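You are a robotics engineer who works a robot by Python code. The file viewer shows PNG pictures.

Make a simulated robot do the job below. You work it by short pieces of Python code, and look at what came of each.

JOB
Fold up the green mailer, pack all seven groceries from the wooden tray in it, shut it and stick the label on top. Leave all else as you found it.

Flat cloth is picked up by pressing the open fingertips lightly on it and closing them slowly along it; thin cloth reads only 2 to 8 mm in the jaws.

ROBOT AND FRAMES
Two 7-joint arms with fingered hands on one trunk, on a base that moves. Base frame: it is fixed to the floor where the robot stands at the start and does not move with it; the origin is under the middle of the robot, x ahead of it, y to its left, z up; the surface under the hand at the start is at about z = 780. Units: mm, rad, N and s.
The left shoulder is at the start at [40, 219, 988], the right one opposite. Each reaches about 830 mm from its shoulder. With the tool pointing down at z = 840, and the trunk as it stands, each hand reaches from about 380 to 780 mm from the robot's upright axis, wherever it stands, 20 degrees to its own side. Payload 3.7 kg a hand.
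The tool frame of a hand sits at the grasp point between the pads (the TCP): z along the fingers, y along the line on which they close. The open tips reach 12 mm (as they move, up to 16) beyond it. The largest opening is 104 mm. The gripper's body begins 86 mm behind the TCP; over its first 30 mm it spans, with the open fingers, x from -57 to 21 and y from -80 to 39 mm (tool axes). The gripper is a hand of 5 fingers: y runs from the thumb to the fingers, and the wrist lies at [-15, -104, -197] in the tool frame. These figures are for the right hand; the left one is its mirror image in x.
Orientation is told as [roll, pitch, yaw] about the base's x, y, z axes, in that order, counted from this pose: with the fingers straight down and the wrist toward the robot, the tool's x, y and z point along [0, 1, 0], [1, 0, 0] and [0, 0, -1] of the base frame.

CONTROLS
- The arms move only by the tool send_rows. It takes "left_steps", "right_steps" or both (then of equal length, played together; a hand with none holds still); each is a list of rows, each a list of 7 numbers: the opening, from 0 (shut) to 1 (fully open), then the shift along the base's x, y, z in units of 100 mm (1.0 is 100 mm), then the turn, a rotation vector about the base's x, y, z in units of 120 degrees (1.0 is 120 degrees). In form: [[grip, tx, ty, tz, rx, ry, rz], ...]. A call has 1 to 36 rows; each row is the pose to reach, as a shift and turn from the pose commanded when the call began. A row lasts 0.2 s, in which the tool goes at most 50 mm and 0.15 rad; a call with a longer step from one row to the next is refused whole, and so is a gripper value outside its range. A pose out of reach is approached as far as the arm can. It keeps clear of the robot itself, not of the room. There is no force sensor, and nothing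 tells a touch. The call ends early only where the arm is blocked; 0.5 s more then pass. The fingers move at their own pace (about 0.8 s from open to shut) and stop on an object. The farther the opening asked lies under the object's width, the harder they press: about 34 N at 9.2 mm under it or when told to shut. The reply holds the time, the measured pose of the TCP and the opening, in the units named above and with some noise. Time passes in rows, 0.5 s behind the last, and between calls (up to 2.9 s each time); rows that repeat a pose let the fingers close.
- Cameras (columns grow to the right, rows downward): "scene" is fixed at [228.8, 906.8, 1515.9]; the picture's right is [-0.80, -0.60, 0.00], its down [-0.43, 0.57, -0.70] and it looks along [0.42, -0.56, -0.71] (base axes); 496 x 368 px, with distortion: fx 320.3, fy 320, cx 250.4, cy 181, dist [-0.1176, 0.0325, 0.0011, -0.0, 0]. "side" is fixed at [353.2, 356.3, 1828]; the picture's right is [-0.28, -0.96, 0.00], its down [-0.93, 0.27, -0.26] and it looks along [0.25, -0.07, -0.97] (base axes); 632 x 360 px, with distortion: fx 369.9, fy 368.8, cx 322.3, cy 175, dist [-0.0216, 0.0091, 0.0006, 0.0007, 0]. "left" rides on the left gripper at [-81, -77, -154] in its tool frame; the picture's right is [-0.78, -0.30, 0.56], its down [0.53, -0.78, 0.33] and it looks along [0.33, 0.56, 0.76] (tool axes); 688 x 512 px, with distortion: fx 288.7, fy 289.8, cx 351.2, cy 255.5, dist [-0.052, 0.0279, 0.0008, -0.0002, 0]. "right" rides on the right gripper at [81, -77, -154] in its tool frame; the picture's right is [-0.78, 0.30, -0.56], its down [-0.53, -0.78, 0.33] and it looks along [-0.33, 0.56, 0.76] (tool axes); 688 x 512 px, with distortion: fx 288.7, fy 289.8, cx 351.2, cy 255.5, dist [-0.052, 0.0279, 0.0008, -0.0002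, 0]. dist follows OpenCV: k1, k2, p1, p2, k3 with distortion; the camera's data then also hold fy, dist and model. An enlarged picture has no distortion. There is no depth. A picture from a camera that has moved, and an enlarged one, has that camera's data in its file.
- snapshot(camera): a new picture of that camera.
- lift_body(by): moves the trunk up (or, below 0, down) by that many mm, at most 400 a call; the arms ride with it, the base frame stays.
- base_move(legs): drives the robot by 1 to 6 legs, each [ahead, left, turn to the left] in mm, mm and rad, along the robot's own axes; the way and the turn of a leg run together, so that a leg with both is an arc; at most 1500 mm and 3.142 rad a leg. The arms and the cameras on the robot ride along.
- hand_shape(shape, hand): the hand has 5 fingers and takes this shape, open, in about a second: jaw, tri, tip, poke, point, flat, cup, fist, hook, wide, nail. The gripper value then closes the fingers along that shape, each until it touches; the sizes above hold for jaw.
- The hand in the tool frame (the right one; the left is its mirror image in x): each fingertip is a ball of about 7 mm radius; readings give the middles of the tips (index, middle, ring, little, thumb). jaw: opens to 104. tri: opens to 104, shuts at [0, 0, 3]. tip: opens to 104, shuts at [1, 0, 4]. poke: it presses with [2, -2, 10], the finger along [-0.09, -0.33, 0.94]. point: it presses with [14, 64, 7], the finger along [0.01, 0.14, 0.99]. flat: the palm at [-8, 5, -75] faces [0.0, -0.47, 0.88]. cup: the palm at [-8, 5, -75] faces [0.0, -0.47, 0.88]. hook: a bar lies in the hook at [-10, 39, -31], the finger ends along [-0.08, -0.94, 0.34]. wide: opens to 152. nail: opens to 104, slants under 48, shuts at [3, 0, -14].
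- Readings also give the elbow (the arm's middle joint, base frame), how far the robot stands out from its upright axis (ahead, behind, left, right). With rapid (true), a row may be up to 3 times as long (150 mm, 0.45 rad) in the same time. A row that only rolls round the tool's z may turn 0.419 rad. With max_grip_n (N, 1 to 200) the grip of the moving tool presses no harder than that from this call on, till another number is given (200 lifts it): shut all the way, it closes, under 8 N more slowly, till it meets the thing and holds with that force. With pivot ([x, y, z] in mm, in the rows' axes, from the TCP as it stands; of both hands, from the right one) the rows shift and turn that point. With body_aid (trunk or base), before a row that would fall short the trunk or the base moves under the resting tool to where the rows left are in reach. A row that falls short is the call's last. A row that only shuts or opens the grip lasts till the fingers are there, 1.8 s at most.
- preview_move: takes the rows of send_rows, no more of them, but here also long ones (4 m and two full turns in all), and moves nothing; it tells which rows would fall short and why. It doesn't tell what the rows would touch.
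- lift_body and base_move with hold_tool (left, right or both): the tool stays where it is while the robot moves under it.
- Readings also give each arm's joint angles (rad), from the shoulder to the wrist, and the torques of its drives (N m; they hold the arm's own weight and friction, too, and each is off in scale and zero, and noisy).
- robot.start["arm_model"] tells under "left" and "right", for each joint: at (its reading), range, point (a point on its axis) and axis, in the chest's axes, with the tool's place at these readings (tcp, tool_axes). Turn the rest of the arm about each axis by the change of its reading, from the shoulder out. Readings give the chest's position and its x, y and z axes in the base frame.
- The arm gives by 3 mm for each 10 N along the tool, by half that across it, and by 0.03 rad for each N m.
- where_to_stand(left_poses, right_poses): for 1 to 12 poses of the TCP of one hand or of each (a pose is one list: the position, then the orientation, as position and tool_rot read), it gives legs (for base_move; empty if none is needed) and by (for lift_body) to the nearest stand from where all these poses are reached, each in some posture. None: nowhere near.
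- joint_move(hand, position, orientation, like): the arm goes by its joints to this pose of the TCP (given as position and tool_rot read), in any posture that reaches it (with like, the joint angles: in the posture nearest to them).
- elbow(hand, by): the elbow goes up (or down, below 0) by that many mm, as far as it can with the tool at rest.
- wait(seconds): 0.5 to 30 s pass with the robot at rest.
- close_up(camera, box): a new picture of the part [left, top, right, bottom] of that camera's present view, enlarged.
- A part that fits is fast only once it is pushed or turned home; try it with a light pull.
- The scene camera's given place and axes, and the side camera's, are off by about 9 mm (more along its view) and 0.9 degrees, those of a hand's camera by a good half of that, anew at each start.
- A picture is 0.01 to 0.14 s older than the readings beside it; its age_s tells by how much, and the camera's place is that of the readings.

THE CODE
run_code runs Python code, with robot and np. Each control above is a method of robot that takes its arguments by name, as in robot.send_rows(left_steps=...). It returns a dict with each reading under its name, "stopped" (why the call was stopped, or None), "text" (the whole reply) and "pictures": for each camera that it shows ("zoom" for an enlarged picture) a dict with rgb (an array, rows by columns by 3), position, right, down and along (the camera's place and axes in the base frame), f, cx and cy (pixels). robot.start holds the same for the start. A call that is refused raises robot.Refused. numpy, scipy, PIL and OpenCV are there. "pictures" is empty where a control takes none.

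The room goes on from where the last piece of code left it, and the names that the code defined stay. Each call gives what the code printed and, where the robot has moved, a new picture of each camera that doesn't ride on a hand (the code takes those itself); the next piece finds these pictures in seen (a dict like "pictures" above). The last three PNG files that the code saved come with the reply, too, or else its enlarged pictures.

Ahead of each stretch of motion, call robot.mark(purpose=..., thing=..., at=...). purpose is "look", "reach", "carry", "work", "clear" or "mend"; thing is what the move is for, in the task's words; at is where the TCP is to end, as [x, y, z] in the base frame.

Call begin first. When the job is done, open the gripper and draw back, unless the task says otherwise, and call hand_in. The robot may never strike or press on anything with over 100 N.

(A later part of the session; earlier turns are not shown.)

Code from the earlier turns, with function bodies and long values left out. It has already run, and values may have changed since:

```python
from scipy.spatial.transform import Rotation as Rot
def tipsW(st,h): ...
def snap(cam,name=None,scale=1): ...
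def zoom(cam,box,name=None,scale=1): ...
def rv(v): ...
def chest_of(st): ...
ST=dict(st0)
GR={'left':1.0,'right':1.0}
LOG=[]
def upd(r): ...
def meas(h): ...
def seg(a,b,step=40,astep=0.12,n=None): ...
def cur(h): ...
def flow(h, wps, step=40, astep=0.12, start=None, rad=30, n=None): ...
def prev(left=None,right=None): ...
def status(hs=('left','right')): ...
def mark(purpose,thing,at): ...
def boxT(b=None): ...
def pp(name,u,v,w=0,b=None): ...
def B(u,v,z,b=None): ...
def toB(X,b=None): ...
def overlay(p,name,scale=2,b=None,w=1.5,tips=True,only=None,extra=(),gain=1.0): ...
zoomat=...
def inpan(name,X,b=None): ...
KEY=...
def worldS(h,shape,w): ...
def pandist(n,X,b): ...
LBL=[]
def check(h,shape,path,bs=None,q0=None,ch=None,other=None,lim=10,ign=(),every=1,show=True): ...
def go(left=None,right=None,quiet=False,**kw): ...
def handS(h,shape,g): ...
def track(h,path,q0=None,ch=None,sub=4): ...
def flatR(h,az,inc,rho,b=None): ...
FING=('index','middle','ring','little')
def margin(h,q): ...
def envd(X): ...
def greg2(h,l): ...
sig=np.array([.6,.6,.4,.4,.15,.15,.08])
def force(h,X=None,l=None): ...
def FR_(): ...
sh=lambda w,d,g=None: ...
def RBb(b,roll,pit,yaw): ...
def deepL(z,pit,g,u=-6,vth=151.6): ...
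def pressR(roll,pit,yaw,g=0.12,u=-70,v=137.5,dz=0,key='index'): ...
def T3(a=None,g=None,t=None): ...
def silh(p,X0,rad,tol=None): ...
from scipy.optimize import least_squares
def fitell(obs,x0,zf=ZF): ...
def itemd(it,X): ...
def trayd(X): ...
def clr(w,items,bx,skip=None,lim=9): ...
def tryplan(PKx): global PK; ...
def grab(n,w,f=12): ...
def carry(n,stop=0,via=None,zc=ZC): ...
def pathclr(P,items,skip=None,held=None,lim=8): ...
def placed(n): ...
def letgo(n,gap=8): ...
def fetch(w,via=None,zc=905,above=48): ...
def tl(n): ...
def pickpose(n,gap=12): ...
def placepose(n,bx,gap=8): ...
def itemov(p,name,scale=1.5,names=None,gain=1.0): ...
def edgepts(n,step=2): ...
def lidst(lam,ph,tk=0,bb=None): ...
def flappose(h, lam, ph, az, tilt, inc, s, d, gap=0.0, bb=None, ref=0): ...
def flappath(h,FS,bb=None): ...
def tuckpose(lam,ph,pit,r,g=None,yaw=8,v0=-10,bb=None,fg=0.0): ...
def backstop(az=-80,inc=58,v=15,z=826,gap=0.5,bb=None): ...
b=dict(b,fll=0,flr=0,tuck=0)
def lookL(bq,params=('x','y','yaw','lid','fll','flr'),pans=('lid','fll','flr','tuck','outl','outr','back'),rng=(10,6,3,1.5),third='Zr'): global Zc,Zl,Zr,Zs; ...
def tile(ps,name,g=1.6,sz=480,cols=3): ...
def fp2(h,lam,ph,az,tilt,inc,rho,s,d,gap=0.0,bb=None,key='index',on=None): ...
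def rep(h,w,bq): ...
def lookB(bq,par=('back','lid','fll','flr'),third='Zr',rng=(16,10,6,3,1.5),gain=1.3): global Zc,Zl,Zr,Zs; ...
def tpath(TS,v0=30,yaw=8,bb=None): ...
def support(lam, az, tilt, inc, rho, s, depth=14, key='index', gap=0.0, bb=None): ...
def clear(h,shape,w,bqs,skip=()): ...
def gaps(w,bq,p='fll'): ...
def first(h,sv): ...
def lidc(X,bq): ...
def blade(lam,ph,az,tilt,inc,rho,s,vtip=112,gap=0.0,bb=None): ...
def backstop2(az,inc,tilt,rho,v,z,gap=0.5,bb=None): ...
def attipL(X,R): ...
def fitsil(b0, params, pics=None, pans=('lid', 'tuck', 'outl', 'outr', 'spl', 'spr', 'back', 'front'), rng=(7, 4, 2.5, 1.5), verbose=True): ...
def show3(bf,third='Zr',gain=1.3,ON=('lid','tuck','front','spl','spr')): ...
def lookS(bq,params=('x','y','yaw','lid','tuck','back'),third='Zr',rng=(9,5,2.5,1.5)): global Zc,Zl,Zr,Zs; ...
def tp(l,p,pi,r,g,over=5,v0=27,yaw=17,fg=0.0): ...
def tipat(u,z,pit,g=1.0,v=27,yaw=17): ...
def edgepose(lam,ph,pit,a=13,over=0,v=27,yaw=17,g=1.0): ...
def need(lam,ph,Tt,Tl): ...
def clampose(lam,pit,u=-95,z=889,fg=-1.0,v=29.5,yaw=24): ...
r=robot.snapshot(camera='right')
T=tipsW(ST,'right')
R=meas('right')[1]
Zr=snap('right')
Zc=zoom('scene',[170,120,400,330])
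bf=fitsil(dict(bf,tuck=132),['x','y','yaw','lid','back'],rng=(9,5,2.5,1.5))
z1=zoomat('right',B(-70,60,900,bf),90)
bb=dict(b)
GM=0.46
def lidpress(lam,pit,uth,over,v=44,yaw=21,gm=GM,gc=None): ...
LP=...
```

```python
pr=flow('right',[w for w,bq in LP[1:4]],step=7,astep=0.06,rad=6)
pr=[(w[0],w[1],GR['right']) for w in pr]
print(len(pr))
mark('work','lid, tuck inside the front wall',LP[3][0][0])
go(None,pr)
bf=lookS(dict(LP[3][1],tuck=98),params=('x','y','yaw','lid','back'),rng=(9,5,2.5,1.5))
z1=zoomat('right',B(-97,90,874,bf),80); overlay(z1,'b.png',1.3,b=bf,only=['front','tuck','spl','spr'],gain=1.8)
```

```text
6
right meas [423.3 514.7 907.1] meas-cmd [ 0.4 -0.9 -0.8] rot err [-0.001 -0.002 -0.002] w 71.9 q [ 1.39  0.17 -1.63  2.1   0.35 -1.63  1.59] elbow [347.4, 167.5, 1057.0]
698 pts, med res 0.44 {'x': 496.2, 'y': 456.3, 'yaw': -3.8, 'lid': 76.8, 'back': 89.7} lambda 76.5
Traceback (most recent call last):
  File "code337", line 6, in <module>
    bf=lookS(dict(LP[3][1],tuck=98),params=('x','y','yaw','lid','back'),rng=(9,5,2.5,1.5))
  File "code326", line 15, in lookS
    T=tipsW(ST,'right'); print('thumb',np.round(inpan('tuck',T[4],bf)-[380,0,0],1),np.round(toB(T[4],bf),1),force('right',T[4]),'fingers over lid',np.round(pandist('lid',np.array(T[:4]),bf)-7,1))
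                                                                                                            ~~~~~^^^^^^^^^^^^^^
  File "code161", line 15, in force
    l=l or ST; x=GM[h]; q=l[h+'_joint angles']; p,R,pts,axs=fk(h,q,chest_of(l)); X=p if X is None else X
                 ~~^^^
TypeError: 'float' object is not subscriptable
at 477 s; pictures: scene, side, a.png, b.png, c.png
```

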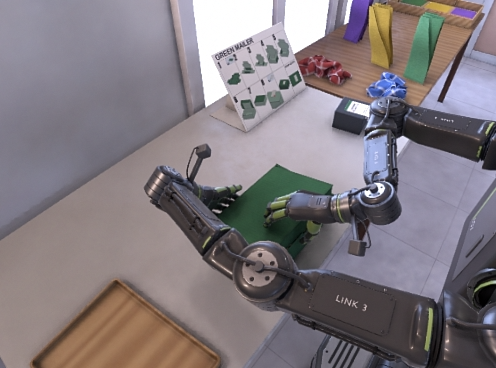

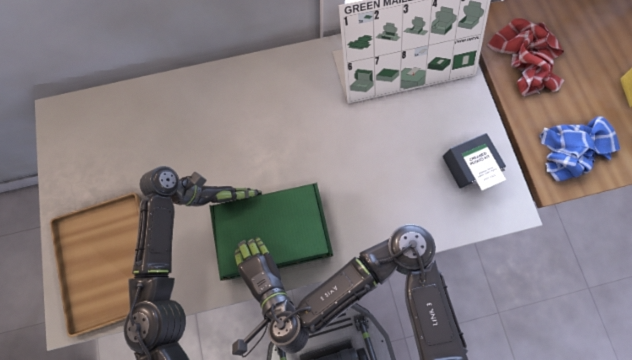

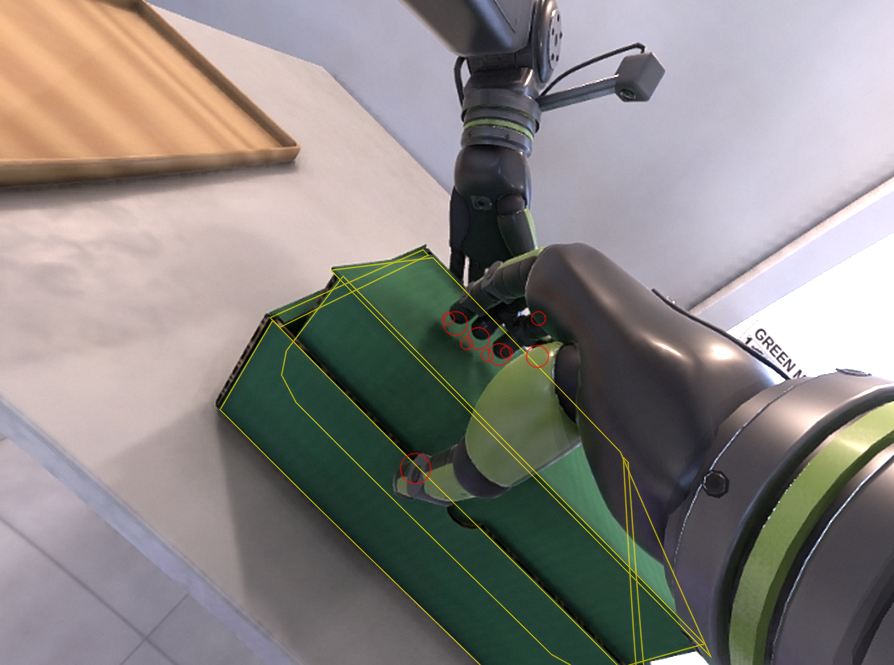

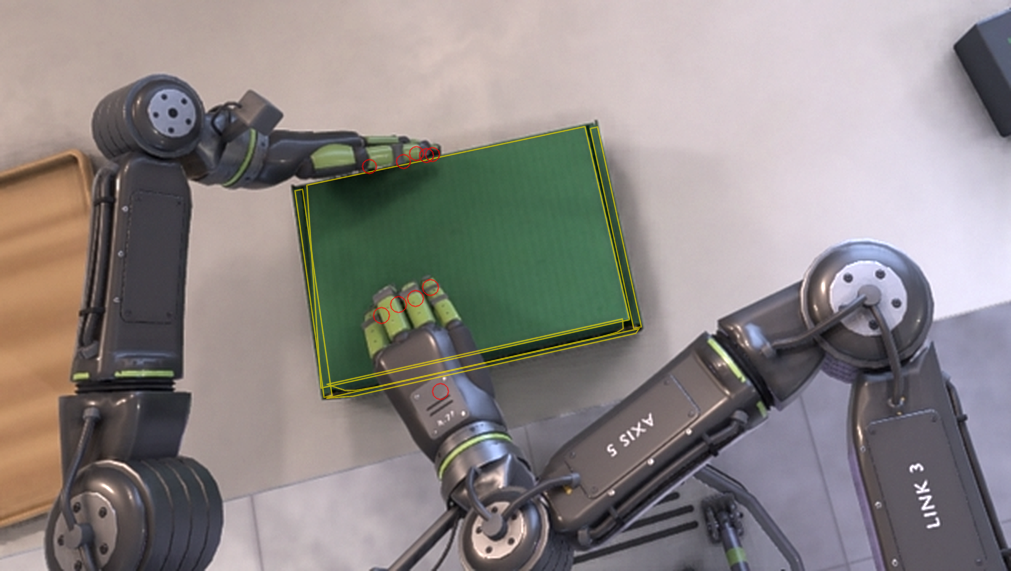

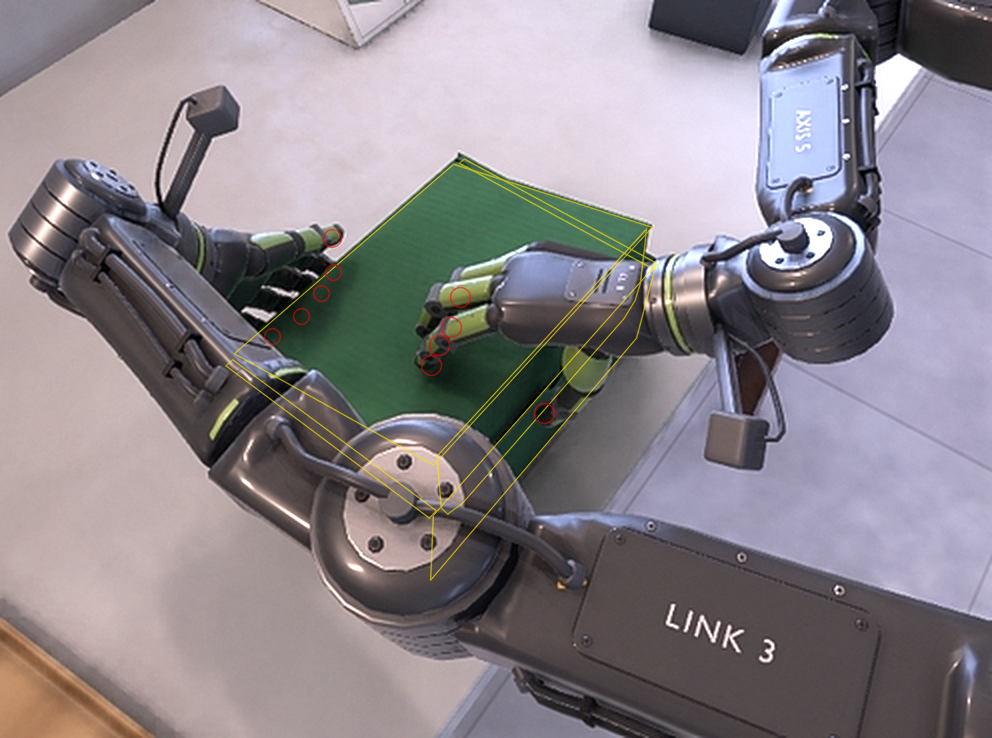

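```python
import linecache,sys
GM={}
for h in('left','right'):
    ls=[l for l in LOG if h+'_joint torques' in l and 'chest position' in l]
    A=np.array([greg2(h,l) for l in ls]); Y=np.array([l[h+'_joint torques'] for l in ls])
    def res_(x): return np.r_[(((A@x[:9])*(1+x[16:23])+x[9:16]-Y)/sig).ravel(),x[:9]*0.05,x[16:23]/0.04,x[9:16]/sig*0.5]
    GM[h]=least_squares(res_,np.zeros(23),loss='cauchy',f_scale=1.0).x
b.update(x=496.2,y=456.3,yaw=-3.8,back=89.7); BOX=b; bb=dict(b)
Uu,Vv=boxT(b)[1][:,0],boxT(b)[1][:,1]
S=worldS('right','jaw',cur('right')); print({k:np.round(toB(S[k][-1,:3],bb)).tolist() for k in list(FING)+['thumb']},[round(float((pandist('lid',S[k][:,:3],lidst(76.5,88.8,98,bb))-S[k][:,3]).min()),1) for k in FING])
def fingpress(lam,pit,u,over,v=52,yaw=21,g=0.81):
    bq=lidst(lam,88.8,92,bb); R=RBb(bb,0,pit,yaw); Sg=handS('right','jaw',g); A=np.vstack([Sg[k] for k in FING])
    for z in np.arange(940,860,-0.25):
        P=B(u,v,z,bb)-R@Sg['middle'][-1,:3]
        if (pandist('lid',P+A[:,:3]@R.T,bq)-A[:,3]).min()<=0: break
    w=(P-np.array([0,0,over]),R,GR['right']); Th=worldS('right','jaw',w)['thumb']
    print(lam,np.round(w[0]),'thumb',np.round(toB(Th[-1,:3],bb)),round(float(min((pandist(n,Th[:,:3],bq)-Th[:,3]).min() for n in('front','lid','tuck'))),1))
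    return w,bq
FPp=[fingpress(*s) for s in[(78,-19,-32,1),(83,-14,-36,2),(88,-9,-39,3),(91,-6,-40,4)]]
RLp=flatR('left',-72,38,88,bb)@rv([np.radians(5),0,0])
waitL=attipL(B(25,175,965,bb),RLp)
w0=cur('left')
pl=flow('left',[sh(w0,Uu*4+Vv*14+np.array([0,0,62.])),waitL],step=34,astep=0.13,rad=24)
pr=flow('right',[w for w,bq in FPp],step=7,astep=0.06,rad=6); pr=[(w[0],w[1],GR['right']) for w in pr]
print(len(pl),len(pr))
check('left','flat',pl,lidst(77,88.8,98,bb),lim=8,other=worldS('right','jaw',FPp[-1][0]))
prev(pl,pr)
```

```text
{'index': [-36.0, 76.0, 922.0], 'middle': [-29.0, 61.0, 922.0], 'ring': [-23.0, 45.0, 926.0], 'little': [-26.0, 28.0, 942.0], 'thumb': [-119.0, 38.0, 888.0]} [6.8, 8.0, 13.3, 28.1]
78 [419. 507. 898.] thumb [-123.   29.  880.] 18.3
83 [414. 507. 889.] thumb [-130.   28.  875.] 23.7
88 [411. 507. 881.] thumb [-134.   27.  871.] 27.9
91 [409. 507. 875.] thumb [-136.   27.  868.] 28.8
18 7
left 18 rows; maxerr 0.0 margin [1.5  0.66 1.33 0.47 0.48 0.18 0.98] elbow z min 1057 end q [ 1.27  1.1  -1.07  1.49  2.38 -1.16  2.02] 
    [((2.0, 0), ('index', 'back')), ((3.3, 0), ('index', 'lid')), ((5.8, 0), ('middle', 'back')), ((6.4, 0), ('little', 'back')), ((7.6, 0), ('middle', 'lid'))]
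every row is in reach
at 477 s; pictures: scene, side
```

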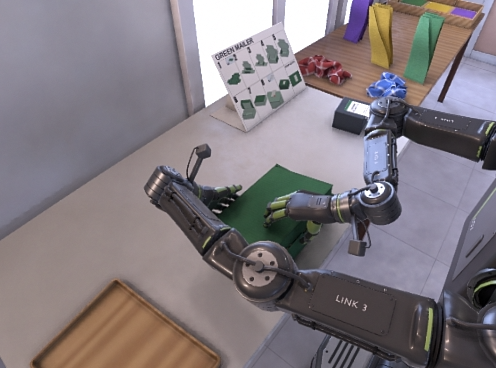

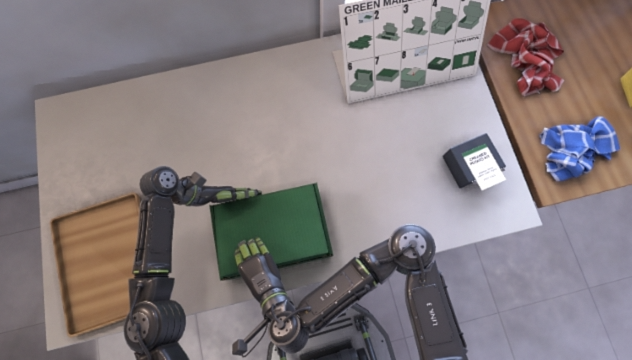

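```python
mark('work','lid, pressed shut',FPp[-1][0][0])
go(pl,pr)
bf=lookS(dict(FPp[-1][1],tuck=91),params=('x','y','yaw','lid','back','front'),rng=(9,5,2.5,1.5))
print(force('right',tipsW(ST,'right')[1]))
z1=zoomat('right',B(-97,90,860,bf),80); overlay(z1,'b.png',1.3,b=bf,only=['front','lid','spl','spr'],gain=1.8)
```

```text
left meas [ 540.8  633.5 1071.7] meas-cmd [ 0.7  0.3 -1.3] rot err [-0.001  0.002  0.001] w 0.1 q [ 1.29  1.1  -1.1   1.49  2.38 -1.16  2.02] elbow [196.4, 917.2, 1078.4]
right meas [409.5 507.3 875.9] meas-cmd [0.1 0.5 0.6] rot err [ 0.003 -0.004  0.   ] w 85.2 q [ 1.37  0.18 -1.57  2.02  0.62 -1.57  1.5 ] elbow [343.8, 162.8, 1048.2]
873 pts, med res 0.46 {'x': 497.3, 'y': 456.7, 'yaw': -3.5, 'lid': 91.3, 'back': 90.8, 'front': 90.1} lambda 92.1
thumb [ -2.5  27.2 -42.7] [-137.2   27.2  867.7] [ 0.4 -0.2 -3.5] fingers over lid [-1.1 -0.4  2.9 17.1]
left [[44.3, 187.7, 973.8], [25.2, 176.0, 963.4], [3.2, 174.6, 971.0], [-24.3, 184.3, 988.7], [62.3, 224.3, 1008.4]]
[ 1.1 -0.3 -2.8]
at 482 s; pictures: scene, side, a.png, c.png, b.png
```

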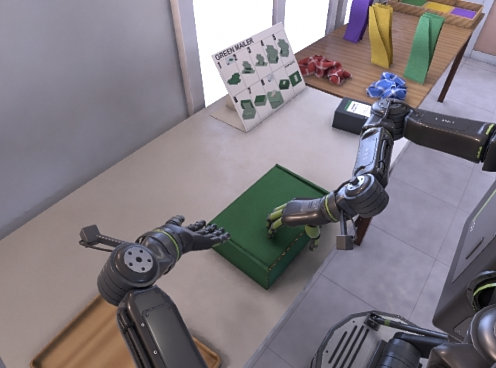

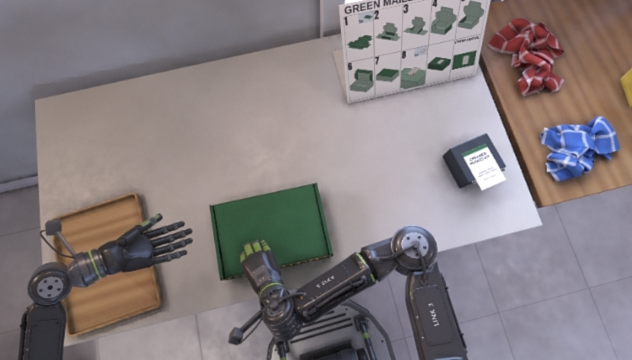

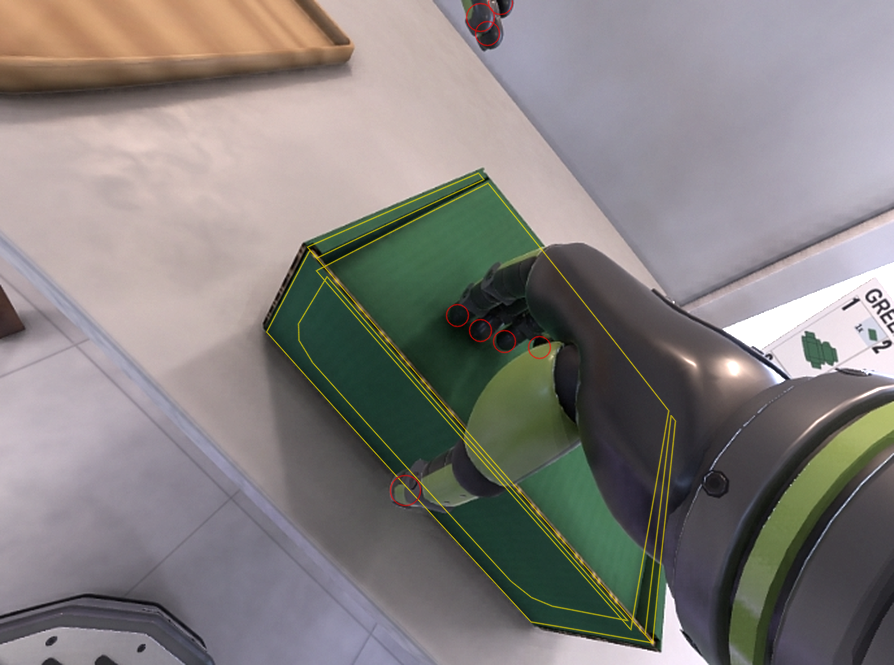

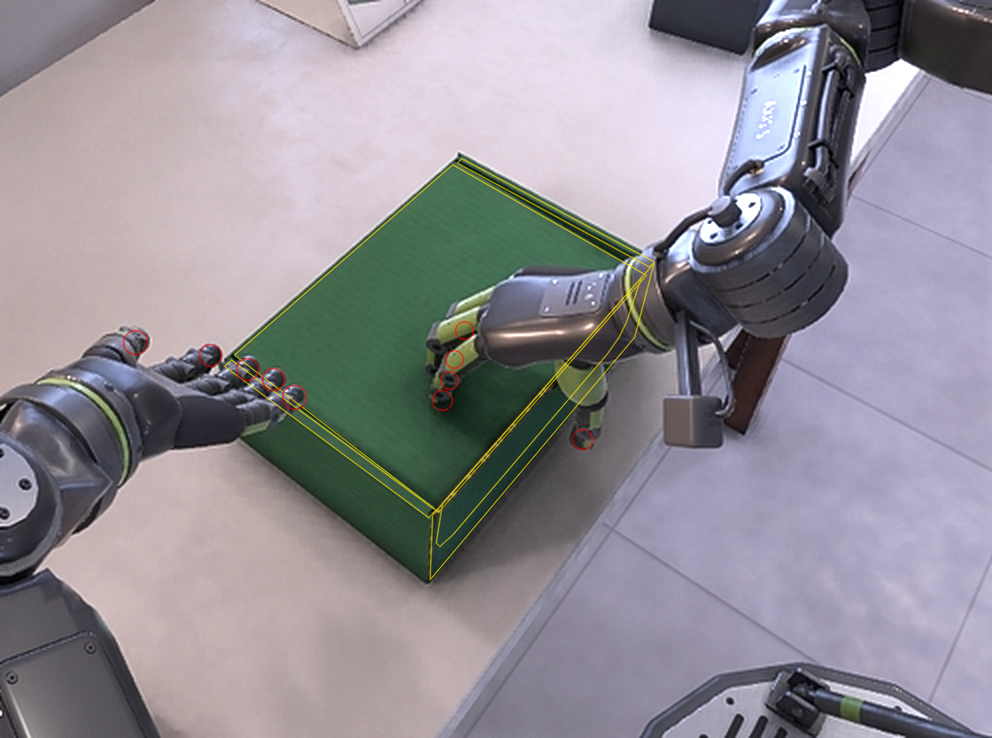

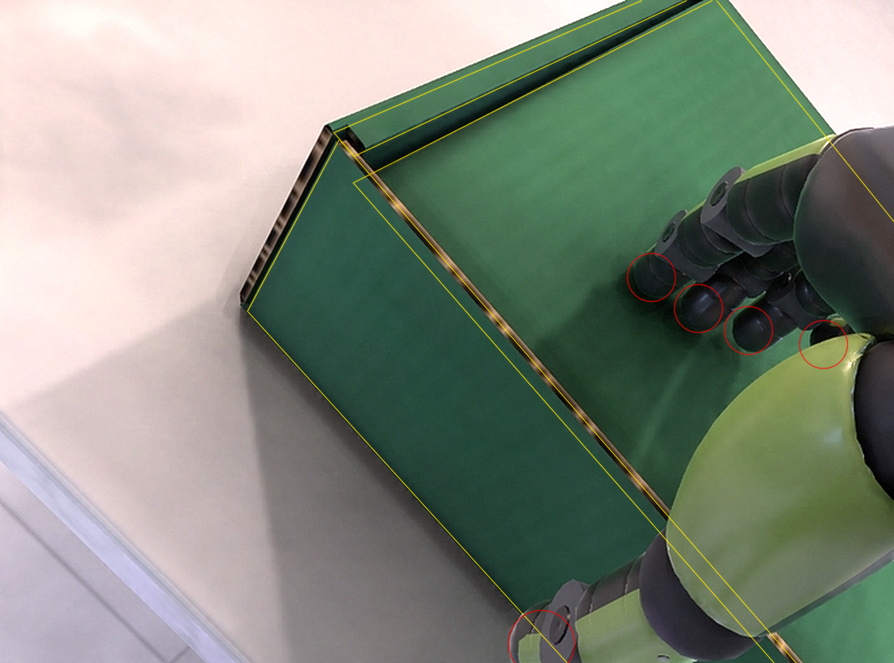

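```python
b.update(x=bf['x'],y=bf['y'],yaw=bf['yaw'],back=90.4,front=90.0,lid=91.3,fll=88.8,flr=88.8,tuck=90); BOX=b; bb=dict(b)
Uu,Vv=boxT(b)[1][:,0],boxT(b)[1][:,1]
print(LBL); print(KEY['jaw'][0.0])
LB=np.array(LBL); 
if LB.shape[1]==2: LB=np.c_[LB,np.full(4,854.4)]
nm=(LB[2]+LB[3])/2; fm=(LB[0]+LB[1])/2; La=(fm-nm)/np.linalg.norm(fm-nm); Lyaw=np.degrees(np.arctan2(La[1],La[0])); print(nm,fm,Lyaw)
def RW(pit,yaw): return RBb(dict(b,yaw=0),0,pit,yaw)
ch=chest_of(ST); q0=np.array(ST['right_joint angles'])
for pit in(-60,-70,-80):
  for dl in(0,15,30):
    Pp=nm+La*10; Rp=RW(pit,Lyaw+dl); Pl=B(-47,0,898); Rl=RW(pit,b['yaw']+dl)
    path=seg(cur('right'),sh(cur('right'),[0,0,60]),30,0.1)+seg(sh(cur('right'),[0,0,60]),(Pp-La*40,Rp,0),40,0.12)+[(Pp,Rp,0)]
    t1=track('right',path,sub=2); t2=track('right',seg((Pp+[0,0,60],Rp,0),(Pl+[0,0,30],Rl,0),40,0.12)+[(Pl,Rl,0)],q0=t1[-1][0],sub=2)
    print(pit,dl,'pick',round(t1[-1][1],1),round(margin('right',t1[-1][0]),2),t1[-1][0].round(1),'place',round(t2[-1][1],1),round(margin('right',t2[-1][0]),2),t2[-1][0].round(1),'elbow',np.round(t2[-1][2][3]),'wrist',np.round(t2[-1][2][5]))
z=zoom('side',[430,120,520,200]); z2=zoom('scene',[320,85,390,145]); tile([z,z2],'a.png',g=1.0,sz=560,cols=2)
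```

```text
[array([ 558.82211612, -105.97641959,  853.75739595]), array([ 567.69116132, -179.54318839,  854.87962627]), array([ 454.70266144, -194.03525311,  854.21895893]), array([ 444.90145691, -118.55774631,  854.61044614])]
{'index': [(12, 31, -79), (8, 23, -34), (6, 14, -10), (6, 7, 4)], 'middle': [(-8, 35, -80), (-10, 37, -33), (-11, 19, -8), (-11, 7, 4)], 'ring': [(-28, 33, -80), (-28, 30, -36), (-27, 17, -13), (-27, 8, 0)], 'little': [(-47, 27, -78), (-45, 24, -44), (-43, 17, -25), (-42, 10, -12)], 'thumb': [(0, -20, -82), (0, -19, -46), (0, -15, -19), (0, -8, 3)]}
[ 449.80205917 -156.29649971  854.41470254] [ 563.25663872 -142.75980399  854.31851111] 6.804011383710682
-60 0 pick 55.5 0.02 [ 1.4  1.6 -2.3  1.6 -1.5 -1.   3. ] place 0.0 0.03 [ 1.   0.1 -1.8  1.9 -0.7 -2.   1.6] elbow [308. 179. 946.] wrist [227. 459. 906.]
-60 15 pick 117.4 0.18 [ 0.7  1.6 -1.5  1.7 -1.5 -0.9  2.8] place 0.0 0.24 [ 1.2  0.3 -2.   2.1 -0.7 -1.8  1.8] elbow [321. 132. 987.] wrist [235. 401. 906.]
-60 30 pick 164.8 0.03 [-1.1  2.  -0.3  1.6 -1.5 -1.6  2.8] place 117.5 0.0 [-1.2  2.6  0.6  2.4 -0.6 -1.2  2.4] elbow [ 293.   41. 1208.] wrist [ 282.  253. 1006.]
-70 0 pick 60.9 0.02 [ 0.1  1.5 -1.   1.5 -1.6 -1.2  3. ] place 0.0 0.31 [ 0.7  0.2 -1.6  1.8 -1.2 -1.7  1.5] elbow [240. 165. 870.] wrist [229. 458. 867.]
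-70 15 pick 116.2 0.1 [-1.1  1.8 -0.1  1.6 -1.5 -1.4  2.9] place 239.6 0.0 [-1.1  2.6  0.4  2.5 -0.7 -2.   2.2] elbow [ 290.   38. 1212.] wrist [233. 228. 996.]
-70 30 pick 169.9 0.0 [-1.2  2.  -0.3  1.6 -1.5 -1.7  2.9] place 138.3 0.0 [-1.2  2.6  0.5  2.4 -0.7 -1.3  2.4] elbow [ 293.   40. 1207.] wrist [282. 241. 994.]
-80 0 pick 68.6 0.01 [ 0.5  1.4 -1.4  1.4 -1.6 -1.4  3. ] place 0.0 0.2 [ 0.8  0.2 -1.8  1.7 -1.3 -1.8  1.6] elbow [261. 171. 887.] wrist [237. 458. 829.]
-80 15 pick 129.4 0.0 [-1.2  1.8 -0.1  1.6 -1.5 -1.6  2.9] place 225.4 0.0 [-1.2  2.5  0.4  2.5 -0.8 -1.9  2.3] elbow [ 284.   25. 1202.] wrist [228. 216. 987.]
-80 30 pick 175.6 0.0 [-1.2  2.  -0.3  1.6 -1.5 -1.8  2.9] place 215.2 0.0 [-1.2  2.6  0.2  2.5 -1.1 -1.9  2.4] elbow [ 291.   35. 1203.] wrist [214. 192. 968.]
at 482 s; pictures: a.png
```

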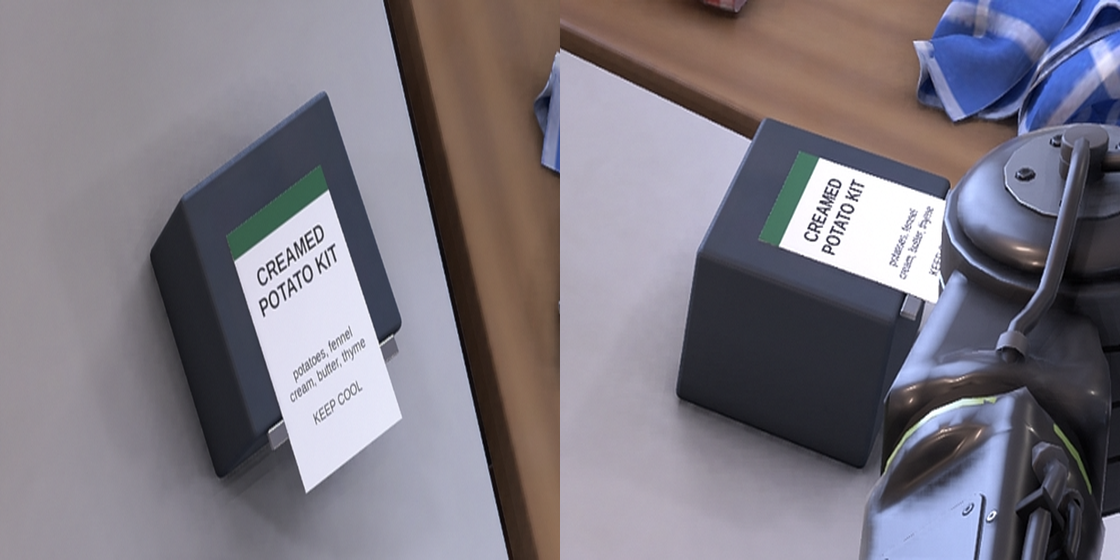

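```python
ch=chest_of(ST); print(np.round(ch[0]))
def shiftch(ch,dz): return (ch[0]+np.array([0,0,dz]),)+tuple(ch[1:])
DZ=120; ch2=shiftch(ch,-DZ)
for pit,dl in[(-65,0),(-72,0),(-72,-8),(-72,8),(-78,0)]:
    Rp=RW(pit,Lyaw+dl); Pp=nm+La*9; Rl=RW(pit,b['yaw']+dl); Pl=B(-48,0,897)
    preP=(nm-La*30+np.array([0,0,DZ]),Rp,0.35)
    pr=flow('right',[sh(cur('right'),[-4,-6,55]),(np.array([425,250,985.]),Rot.from_matrix([cur('right')[1],Rp]).mean([0.6,0.4]).as_matrix(),0.6),preP],step=45,astep=0.13,rad=40)
    print('---',pit,dl,len(pr)); t1=check('right','jaw',pr,bb,lim=12,ign=[(k,'lid') for k in FING])
    p2=[(preP[0]-[0,0,DZ],Rp,0.35),(Pp,Rp,0.3)]; t2=check('right','jaw',p2,bb,q0=t1[-1][0],ch=ch2,lim=25,ign=['disp'])
    p3=flow('right',[(Pp-La*20+[0,0,25],Rp,0),(np.array([440,150,945.]),Rp,0),(Pl+[0,0,45],Rl,0),(Pl,Rl,0)],start=(Pp,Rp,0),step=40,rad=30)
    t3=check('right','jaw',p3,bb,q0=t2[-1][0],ch=ch2,lim=25,ign=['disp']); print('   elbow',np.round(t2[-1][2][3]),np.round(t3[-1][2][3]))
```

```text
[   0.  427. 1112.]
--- -65 0 17
right 17 rows; maxerr 61.0 margin [1.49 0.59 0.58 0.02 1.27 0.36 0.02] elbow z min 1033 end q [ 1.43  1.89 -1.98  1.88 -1.59 -0.73  2.98] 
    []
right 2 rows; maxerr 61.0 margin [1.32 0.68 0.46 0.64 1.27 1.27 0.02] elbow z min 978 end q [ 1.64  1.81 -2.1   1.8  -1.58 -0.64  2.98] 
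    []
right 18 rows; maxerr 54.7 margin [1.32 0.46 0.52 0.02 1.27 0.36 0.02] elbow z min 750 end q [ 0.69  0.08 -1.29  2.12 -1.04 -1.62  1.01] 
    [((1.2, 15), ('elbow', 'table')), ((9.2, 17), ('thumb', 'lid')), ((13.2, 15), ('upper', 'table')), ((13.2, 17), ('thumb', 'front')), ((17.5, 17), ('thumb', 'tuck')), ((21.2, 15), ('fore', 'table')), ((22.7, 17), ('index', 'lid')), ((22.7, 17), ('middle', 'lid'))]
   elbow [ -22. -107.  978.] [244. 199. 750.]
--- -72 0 17
right 17 rows; maxerr 60.9 margin [1.5  0.59 0.69 0.   1.27 0.36 0.01] elbow z min 1031 end q [ 1.15  1.8  -1.87  1.82 -1.57 -1.04  3.  ] 
    []
right 2 rows; maxerr 60.9 margin [1.51 0.77 0.5  0.7  1.29 0.96 0.01] elbow z min 987 end q [ 1.46  1.74 -2.07  1.75 -1.57 -0.92  3.  ] 
    [((22.0, 1), ('wrist', 'table'))]
right 18 rows; maxerr 55.0 margin [1.59 0.47 0.62 0.01 1.29 0.53 0.01] elbow z min 731 end q [ 0.59  0.09 -1.27  2.08 -1.21 -1.47  1.07] 
    [((7.9, 17), ('thumb', 'front')), ((8.5, 17), ('thumb', 'lid')), ((12.7, 17), ('thumb', 'tuck')), ((23.5, 17), ('index', 'lid')), ((23.5, 17), ('middle', 'lid')), ((26.1, 15), ('elbow', 'table')), ((38.1, 15), ('upper', 'table'))]
   elbow [   1. -110.  987.] [219. 194. 731.]
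--- -72 -8 17
right 17 rows; maxerr 35.1 margin [1.49 0.58 0.52 0.   1.31 0.35 0.02] elbow z min 1025 end q [ 1.39  1.83 -2.04  1.81 -1.55 -0.98  2.99] 
    []
right 2 rows; maxerr 35.1 margin [1.26 0.74 0.3  0.7  1.31 1.03 0.02] elbow z min 974 end q [ 1.7   1.76 -2.26  1.73 -1.55 -0.88  2.99] 
    [((23.8, 1), ('wrist', 'table'))]
right 18 rows; maxerr 28.8 margin [1.39 0.39 0.47 0.01 1.3  0.39 0.02] elbow z min 737 end q [ 0.62  0.   -1.31  1.98 -1.29 -1.62  1.04] 
    [((7.9, 17), ('thumb', 'front')), ((8.5, 17), ('thumb', 'lid')), ((12.7, 17), ('thumb', 'tuck')), ((19.3, 15), ('elbow', 'table')), ((23.5, 17), ('index', 'lid')), ((23.6, 17), ('middle', 'lid')), ((31.3, 15), ('upper', 'table')), ((39.3, 15), ('fore', 'table'))]
   elbow [  -6. -109.  974.] [227. 222. 737.]
--- -72 8 17
right 17 rows; maxerr 95.0 margin [1.5  0.59 0.71 0.   1.28 0.36 0.06] elbow z min 1038 end q [ 0.98  1.78 -1.74  1.86 -1.57 -1.08  2.94] 
    []
right 2 rows; maxerr 95.0 margin [1.6  0.78 0.58 0.66 1.29 0.93 0.06] elbow z min 991 end q [ 1.37  1.73 -1.98  1.8  -1.56 -0.91  2.94] 
    [((18.9, 1), ('wrist', 'table'))]
right 18 rows; maxerr 88.4 margin [1.57 0.58 0.61 0.01 1.25 0.63 0.  ] elbow z min 736 end q [ 0.6   0.19 -1.26  2.16 -1.11 -1.36  1.13] 
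    [((7.9, 17), ('thumb', 'front')), ((8.5, 17), ('thumb', 'lid')), ((12.7, 17), ('thumb', 'tuck')), ((22.8, 15), ('elbow', 'table')), ((23.5, 17), ('index', 'lid')), ((23.5, 17), ('middle', 'lid')), ((34.8, 15), ('upper', 'table'))]
   elbow [   3. -111.  991.] [221. 161. 736.]
--- -78 0 17
right 17 rows; maxerr 63.1 margin [1.5  0.59 0.68 0.01 1.28 0.36 0.01] elbow z min 1024 end q [ 1.09  1.74 -1.88  1.77 -1.57 -1.22  2.99] 
    []
right 2 rows; maxerr 63.1 margin [1.5  0.83 0.41 0.74 1.29 0.79 0.01] elbow z min 983 end q [ 1.47  1.68 -2.15  1.71 -1.57 -1.1   2.99] 
    [((4.8, 1), ('wrist', 'table')), ((35.2, 1), ('fore', 'table'))]
right 18 rows; maxerr 57.3 margin [1.63 0.52 0.58 0.   1.29 0.51 0.01] elbow z min 741 end q [ 0.64  0.14 -1.36  2.03 -1.3  -1.5   1.18] 
    [((3.0, 17), ('thumb', 'front')), ((6.2, 17), ('thumb', 'lid')), ((8.2, 17), ('thumb', 'tuck')), ((15.0, 15), ('elbow', 'table')), ((24.1, 17), ('index', 'lid')), ((24.1, 17), ('middle', 'lid')), ((27.0, 15), ('upper', 'table')), ((35.0, 15), ('fore', 'table'))]
   elbow [  17. -112.  983.] [232. 180. 741.]
at 482 s; pictures: none, as the robot has not moved
```

```python
bx,by=ST['robot x, y, heading'][:2]; print(bx,by)
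out=[]
for x in(0,-60):
 for y in(280,230,180):
  for DZ in(0,70,140,210):
   for pit,dl in[(-70,0),(-70,10)]:
    d=np.array([x-bx,y-by,-DZ]); ch2=(ch[0]+d,ch[1])
    Rp=RW(pit,Lyaw+dl); Pp=nm+La*9; Rl=RW(pit,b['yaw']+dl); Pl=B(-48,0,897)
    preP=(nm-La*30-d,Rp,0.35)
    t1=track('right',[sh(cur('right'),[-4,-6,55])]+seg(sh(cur('right'),[-4,-6,55]),preP,70,0.2),sub=2)
    t2=track('right',[(Pp,Rp,0.3)],q0=t1[-1][0],ch=ch2)
    if t2[-1][1]>1: continue
    t3=track('right',seg((Pp+[0,0,40],Rp,0),(Pl+[0,0,40],Rl,0),60,0.2)+[(Pl,Rl,0)],q0=t2[-1][0],ch=ch2,sub=2)
    if t3[-1][1]>1: continue
    el=min(float(envd(t[2][3][None])['table'][0]) for t in t3)
    print(x,y,DZ,pit,dl,'pick',round(margin('right',t2[-1][0]),2),t2[-1][0].round(1),'place',round(margin('right',t3[-1][0]),2),t3[-1][0].round(1),'elbow',np.round(t2[-1][2][3]),np.round(t3[-1][2][3]),round(el))
```

```text
-0.7 425.8
0 280 0 -70 0 pick 0.06 [ 0.6  1.4 -1.5  1.7 -1.6 -1.2  2.9] place 0.12 [ 0.6 -0.3 -1.5  1.3 -1.3 -1.6  1.5] elbow [  73. -252. 1058.] [212. 165. 868.] 120
0 280 70 -70 0 pick 0.08 [ 0.6  1.6 -1.4  1.9 -1.6 -1.1  2.9] place 0.11 [ 0.7 -0.3 -1.5  1.5 -1.2 -1.6  1.3] elbow [  46. -258. 1034.] [237. 169. 819.] 72
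0 280 140 -70 0 pick 0.08 [ 0.7  1.7 -1.4  2.  -1.5 -1.   2.9] place 0.07 [ 0.8 -0.3 -1.4  1.6 -1.1 -1.7  1.2] elbow [  15. -256. 1002.] [257. 181. 775.] 45
0 280 210 -70 0 pick 0.13 [ 1.7  1.9 -2.   2.1 -1.5 -0.5  2.9] place 0.06 [ 1.3 -0.3 -1.5  1.7 -0.7 -1.9  1.2] elbow [ -42. -247.  882.] [317. 184. 813.] 25
0 230 0 -70 10 pick 0.0 [ 1.1  1.4 -2.1  1.7 -1.7 -1.3  3. ] place 0.06 [ 0.8 -0.3 -1.8  1.3 -1.  -1.6  1.7] elbow [ 100. -299. 1067.] [256. 132. 915.] 144
-60 280 0 -70 0 pick 0.02 [ 0.9  1.3 -1.8  1.5 -1.5 -1.2  3. ] place 0.1 [ 0.9 -0.3 -1.7  1.2 -1.  -1.6  1.7] elbow [  57. -242. 1048.] [204. 170. 917.] 166
-60 280 70 -70 0 pick 0.07 [ 1.   1.5 -1.7  1.7 -1.5 -1.   2.9] place 0.12 [ 1.  -0.3 -1.6  1.3 -0.9 -1.7  1.5] elbow [  22. -254. 1010.] [230. 165. 879.] 124
-60 280 140 -70 0 pick 0.11 [ 0.8  1.6 -1.3  1.9 -1.5 -0.8  2.9] place 0.11 [ 1.1 -0.3 -1.5  1.5 -0.9 -1.7  1.4] elbow [  -9. -258.  965.] [240. 168. 826.] 75
-60 280 210 -70 0 pick 0.15 [ 1.   1.7 -1.4  2.  -1.3 -0.6  2.9] place 0.1 [ 1.3 -0.3 -1.5  1.5 -0.6 -1.8  1.3] elbow [ -32. -258.  912.] [267. 170. 826.] 58
at 482 s; pictures: none, as the robot has not moved
```

```python
pit=-71; Rp=RW(pit,Lyaw); Pp=nm+La*9
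for y in(200,150,100,50):
    d=np.array([0,y-by,0]); ch2=(ch[0]+d,ch[1]); preP=(nm-La*42+np.array([0,0,22])-d,Rp,0.35)
    pr=flow('right',[sh(cur('right'),[-3,-4,52]),(np.array([410,330,950.]),Rot.from_matrix([cur('right')[1],Rp]).mean([0.45,0.55]).as_matrix(),0.6),preP],step=45,astep=0.135,rad=36)
    print('---',y,len(pr)); t1=check('right','jaw',pr,bb,lim=12,ign=[(k,'lid') for k in FING])
    t2=check('right','jaw',[(preP[0]+d,Rp,0.35),(Pp,Rp,0.3)],bb,q0=t1[-1][0],ch=ch2,lim=25,ign=['disp']); print(np.round(t2[-1][2][3]))
    prev(None,pr)
RLp=flatR('left',-70,32,-86,bb)@rv([np.radians(3),0,0])
waitL=attipL(B(35,150,955,bb),RLp); pressL=attipL(B(35,-5,882,bb),RLp)
S=worldS('left','flat',pressL); print({k:np.round(toB(S[k][-1,:3],bb)).tolist() for k in list(FING)+['thumb']})
print(np.degrees(Rot.from_matrix(RLp@cur('left')[1].T).magnitude()))
midL=attipL(B(30,165,965,bb),flatR('left',-71,35,0,bb))
pl=flow('left',[midL,waitL],step=40,astep=0.14,rad=30); print(len(pl))
t=check('left','flat',pl,bb,lim=15); check('left','flat',[pressL,attipL(B(-40,-5,880,bb),RLp)],bb,q0=t[-1][0],lim=12)
prev(pl,None)
```

```text
--- 200 13
right 13 rows; maxerr 28.1 margin [1.13 0.58 0.9  0.   1.26 0.31 0.35] elbow z min 955 end q [-0.03  1.46 -0.99  2.02 -1.61 -1.28  2.65] 
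    []
right 2 rows; maxerr 0.0 margin [1.13 1.11 1.58 0.5  1.23 0.73 0.34] elbow z min 1011 end q [ 0.08  1.29 -0.95  1.86 -1.63 -1.11  2.67] 
    [((24.9, 1), ('wrist', 'table'))]
[  57. -321. 1011.]
right hand would fall short: row 5, 6, 7, 8, 9, 10, 11, 12, 13 (row 5: joint 4 at its end (1 is at the shoulder); short by 9.0 mm and 0.035 rad; another posture of the arm reaches the last pose; with body_aid the robot looks for a place from which the rows are in reach)
--- 150 12
right 12 rows; maxerr 26.9 margin [1.17 0.58 0.91 0.   1.28 0.31 0.53] elbow z min 950 end q [ 0.02  1.36 -1.01  2.11 -1.58 -1.23  2.47] 
    []
right 2 rows; maxerr 0.0 margin [1.17 1.21 1.55 0.41 1.28 0.77 0.52] elbow z min 985 end q [ 0.13  1.2  -0.98  1.94 -1.58 -1.09  2.49] 
    [((24.9, 1), ('wrist', 'table'))]
[  64. -361.  985.]
right hand would fall short: row 5, 6, 7, 8, 9, 10, 11, 12 (row 5: joint 4 at its end (1 is at the shoulder); short by 8.0 mm and 0.035 rad; another posture of the arm reaches the last pose; with body_aid the robot looks for a place from which the rows are in reach)
--- 100 11
right 11 rows; maxerr 24.5 margin [1.24 0.58 0.91 0.01 1.31 0.31 0.72] elbow z min 944 end q [ 0.09  1.24 -1.08  2.17 -1.55 -1.21  2.28] 
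    []
right 2 rows; maxerr 0.0 margin [1.24 1.33 1.49 0.34 1.31 0.8  0.69] elbow z min 958 end q [ 0.19  1.1  -1.06  2.   -1.53 -1.09  2.31] 
    [((24.9, 1), ('wrist', 'table'))]
[  76. -396.  958.]
right hand would fall short: row 5, 6, 7, 8, 9, 10, 11 (row 5: joint 4 at its end (1 is at the shoulder); short by 8.0 mm and 0.035 rad; another posture of the arm reaches the last pose; with body_aid the robot looks for a place from which the rows are in reach)
--- 50 11
right 11 rows; maxerr 26.3 margin [1.27 0.58 0.92 0.01 1.33 0.31 0.91] elbow z min 929 end q [ 0.11  1.09 -1.1   2.2  -1.53 -1.18  2.09] 
    []
right 2 rows; maxerr 0.0 margin [1.27 1.37 1.46 0.31 1.33 0.83 0.86] elbow z min 925 end q [ 0.22  0.97 -1.08  2.03 -1.5  -1.08  2.14] 
    [((24.9, 1), ('wrist', 'table'))]
[  87. -423.  925.]
right hand would fall short: row 5, 6, 7, 8, 9, 10, 11 (row 5: joint 4 at its end (1 is at the shoulder); short by 5.0 mm and 0.017 rad; another posture of the arm reaches the last pose; with body_aid the robot looks for a place from which the rows are in reach)
{'index': [9.0, -5.0, 887.0], 'middle': [35.0, -5.0, 882.0], 'ring': [53.0, 11.0, 885.0], 'little': [64.0, 43.0, 890.0], 'thumb': [-34.0, 26.0, 902.0]}
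172.74092238743884
23
left 23 rows; maxerr 0.0 margin [1.69 1.42 1.48 0.92 0.48 0.62 1.07] elbow z min 1031 end q [ 1.01  1.03 -0.82  1.49  1.95 -1.32 -0.91] 
    []
left 2 rows; maxerr 0.0 margin [1.99 1.21 1.58 0.52 1.21 0.98 2.4 ] elbow z min 986 end q [ 0.84  0.98 -0.98  1.99  1.59 -0.93 -0.46] 
    [((0.8, 0), ('middle', 'lid')), ((3.1, 0), ('ring', 'lid')), ((6.9, 0), ('index', 'lid')), ((8.2, 0), ('little', 'lid'))]
every row is in reach
at 482 s; pictures: scene, side
```

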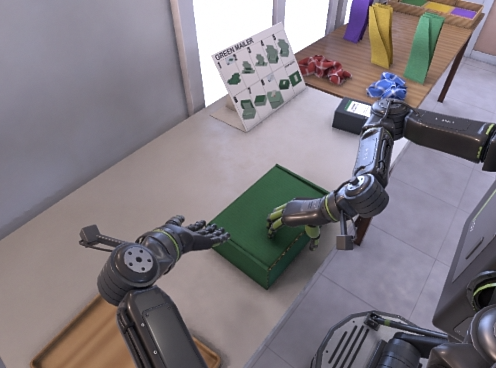

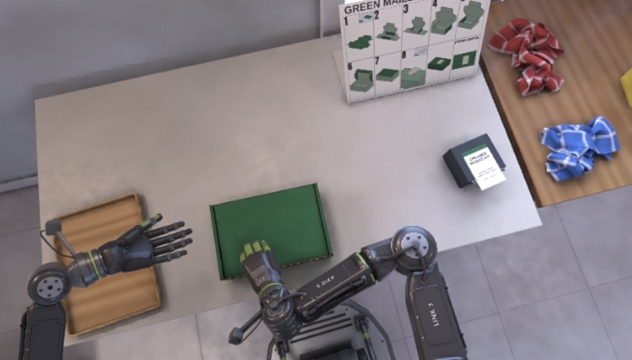

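```python
dB=np.array([-30,130-by,0]); ch2=(ch[0]+dB,ch[1]); preP=(nm-La*42+np.array([0,0,22])-dB,Rp,0.35)
g0=GR['right']
pr=flow('right',[sh(cur('right'),[12,-6,55]),(np.array([478,330,935.]),Rot.from_matrix([cur('right')[1],Rp]).mean([0.5,0.5]).as_matrix(),0.62),preP],step=45,astep=0.135,rad=30)
pr[0]=(pr[0][0],pr[0][1],g0)
print(len(pr),[round(float(w[2]),2) for w in pr])
t1=check('right','jaw',pr,bb,lim=14); t2=check('right','jaw',[(preP[0]+dB,Rp,0.35),(Pp,Rp,0.3)],bb,q0=t1[-1][0],ch=ch2,lim=25,ign=['disp'])
pl=flow('left',[attipL(B(30,165,975,bb),flatR('left',-71,35,0,bb))],step=40,astep=0.14,rad=30); print(len(pl))
check('left','flat',pl,bb,lim=30)
if prev(pl,pr):
    mark('reach','label on the dispenser',Pp)
    go(pl,pr)
    Zr=snap('right'); Zl=snap('left'); Zc=zoom('scene',[170,120,400,330]); Zs=zoom('side',[170,140,400,340])
    bf=fitsil(bb,['x','y','yaw','lid','back','front']); show3(bf,'Zl')
```

```text
11 [0.81, 0.79, 0.74, 0.7, 0.65, 0.6, 0.55, 0.49, 0.43, 0.37, 0.35]
right 11 rows; maxerr 0.0 margin [1.51 0.59 0.65 0.11 1.44 0.41 0.58] elbow z min 1040 end q [ 0.89  1.29 -1.91  2.08 -1.42 -1.37  2.42] 
    []
right 2 rows; maxerr 0.0 margin [2.04 1.28 0.65 0.44 1.44 0.63 0.53] elbow z min 1019 end q [ 0.92  1.15 -1.88  1.9  -1.35 -1.33  2.47] 
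    [((24.9, 1), ('wrist', 'table'))]
12
left 12 rows; maxerr 0.0 margin [1.69 1.43 1.48 0.91 0.48 0.68 1.07] elbow z min 1060 end q [ 1.13  1.13 -0.92  1.61  2.23 -1.32  0.6 ] 
    []
every row is in reach
left meas [ 439.9  637.1 1019.6] meas-cmd [-0.1 -0.4  0.9] rot err [-0.003 -0.002 -0.006] w 0.1 q [ 1.12  1.13 -0.9   1.61  2.22 -1.33  0.6 ] elbow [180.9, 924.4, 1056.7]
right meas [437.1 133.2 873. ] meas-cmd [-1.  -1.3 -3.5] rot err [-0.002 -0.     0.005] w 35.8 q [ 0.85  1.29 -1.87  2.07 -1.44 -1.36  2.43] elbow [111.0, -92.2, 1040.4]
996 pts, med res 0.4 {'x': 499.2, 'y': 456.2, 'yaw': -3.7, 'lid': 85.3, 'back': 91.6, 'front': 89.3} lambda 86.9
at 485 s; pictures: scene, side, a.png, b.png, c.png
```

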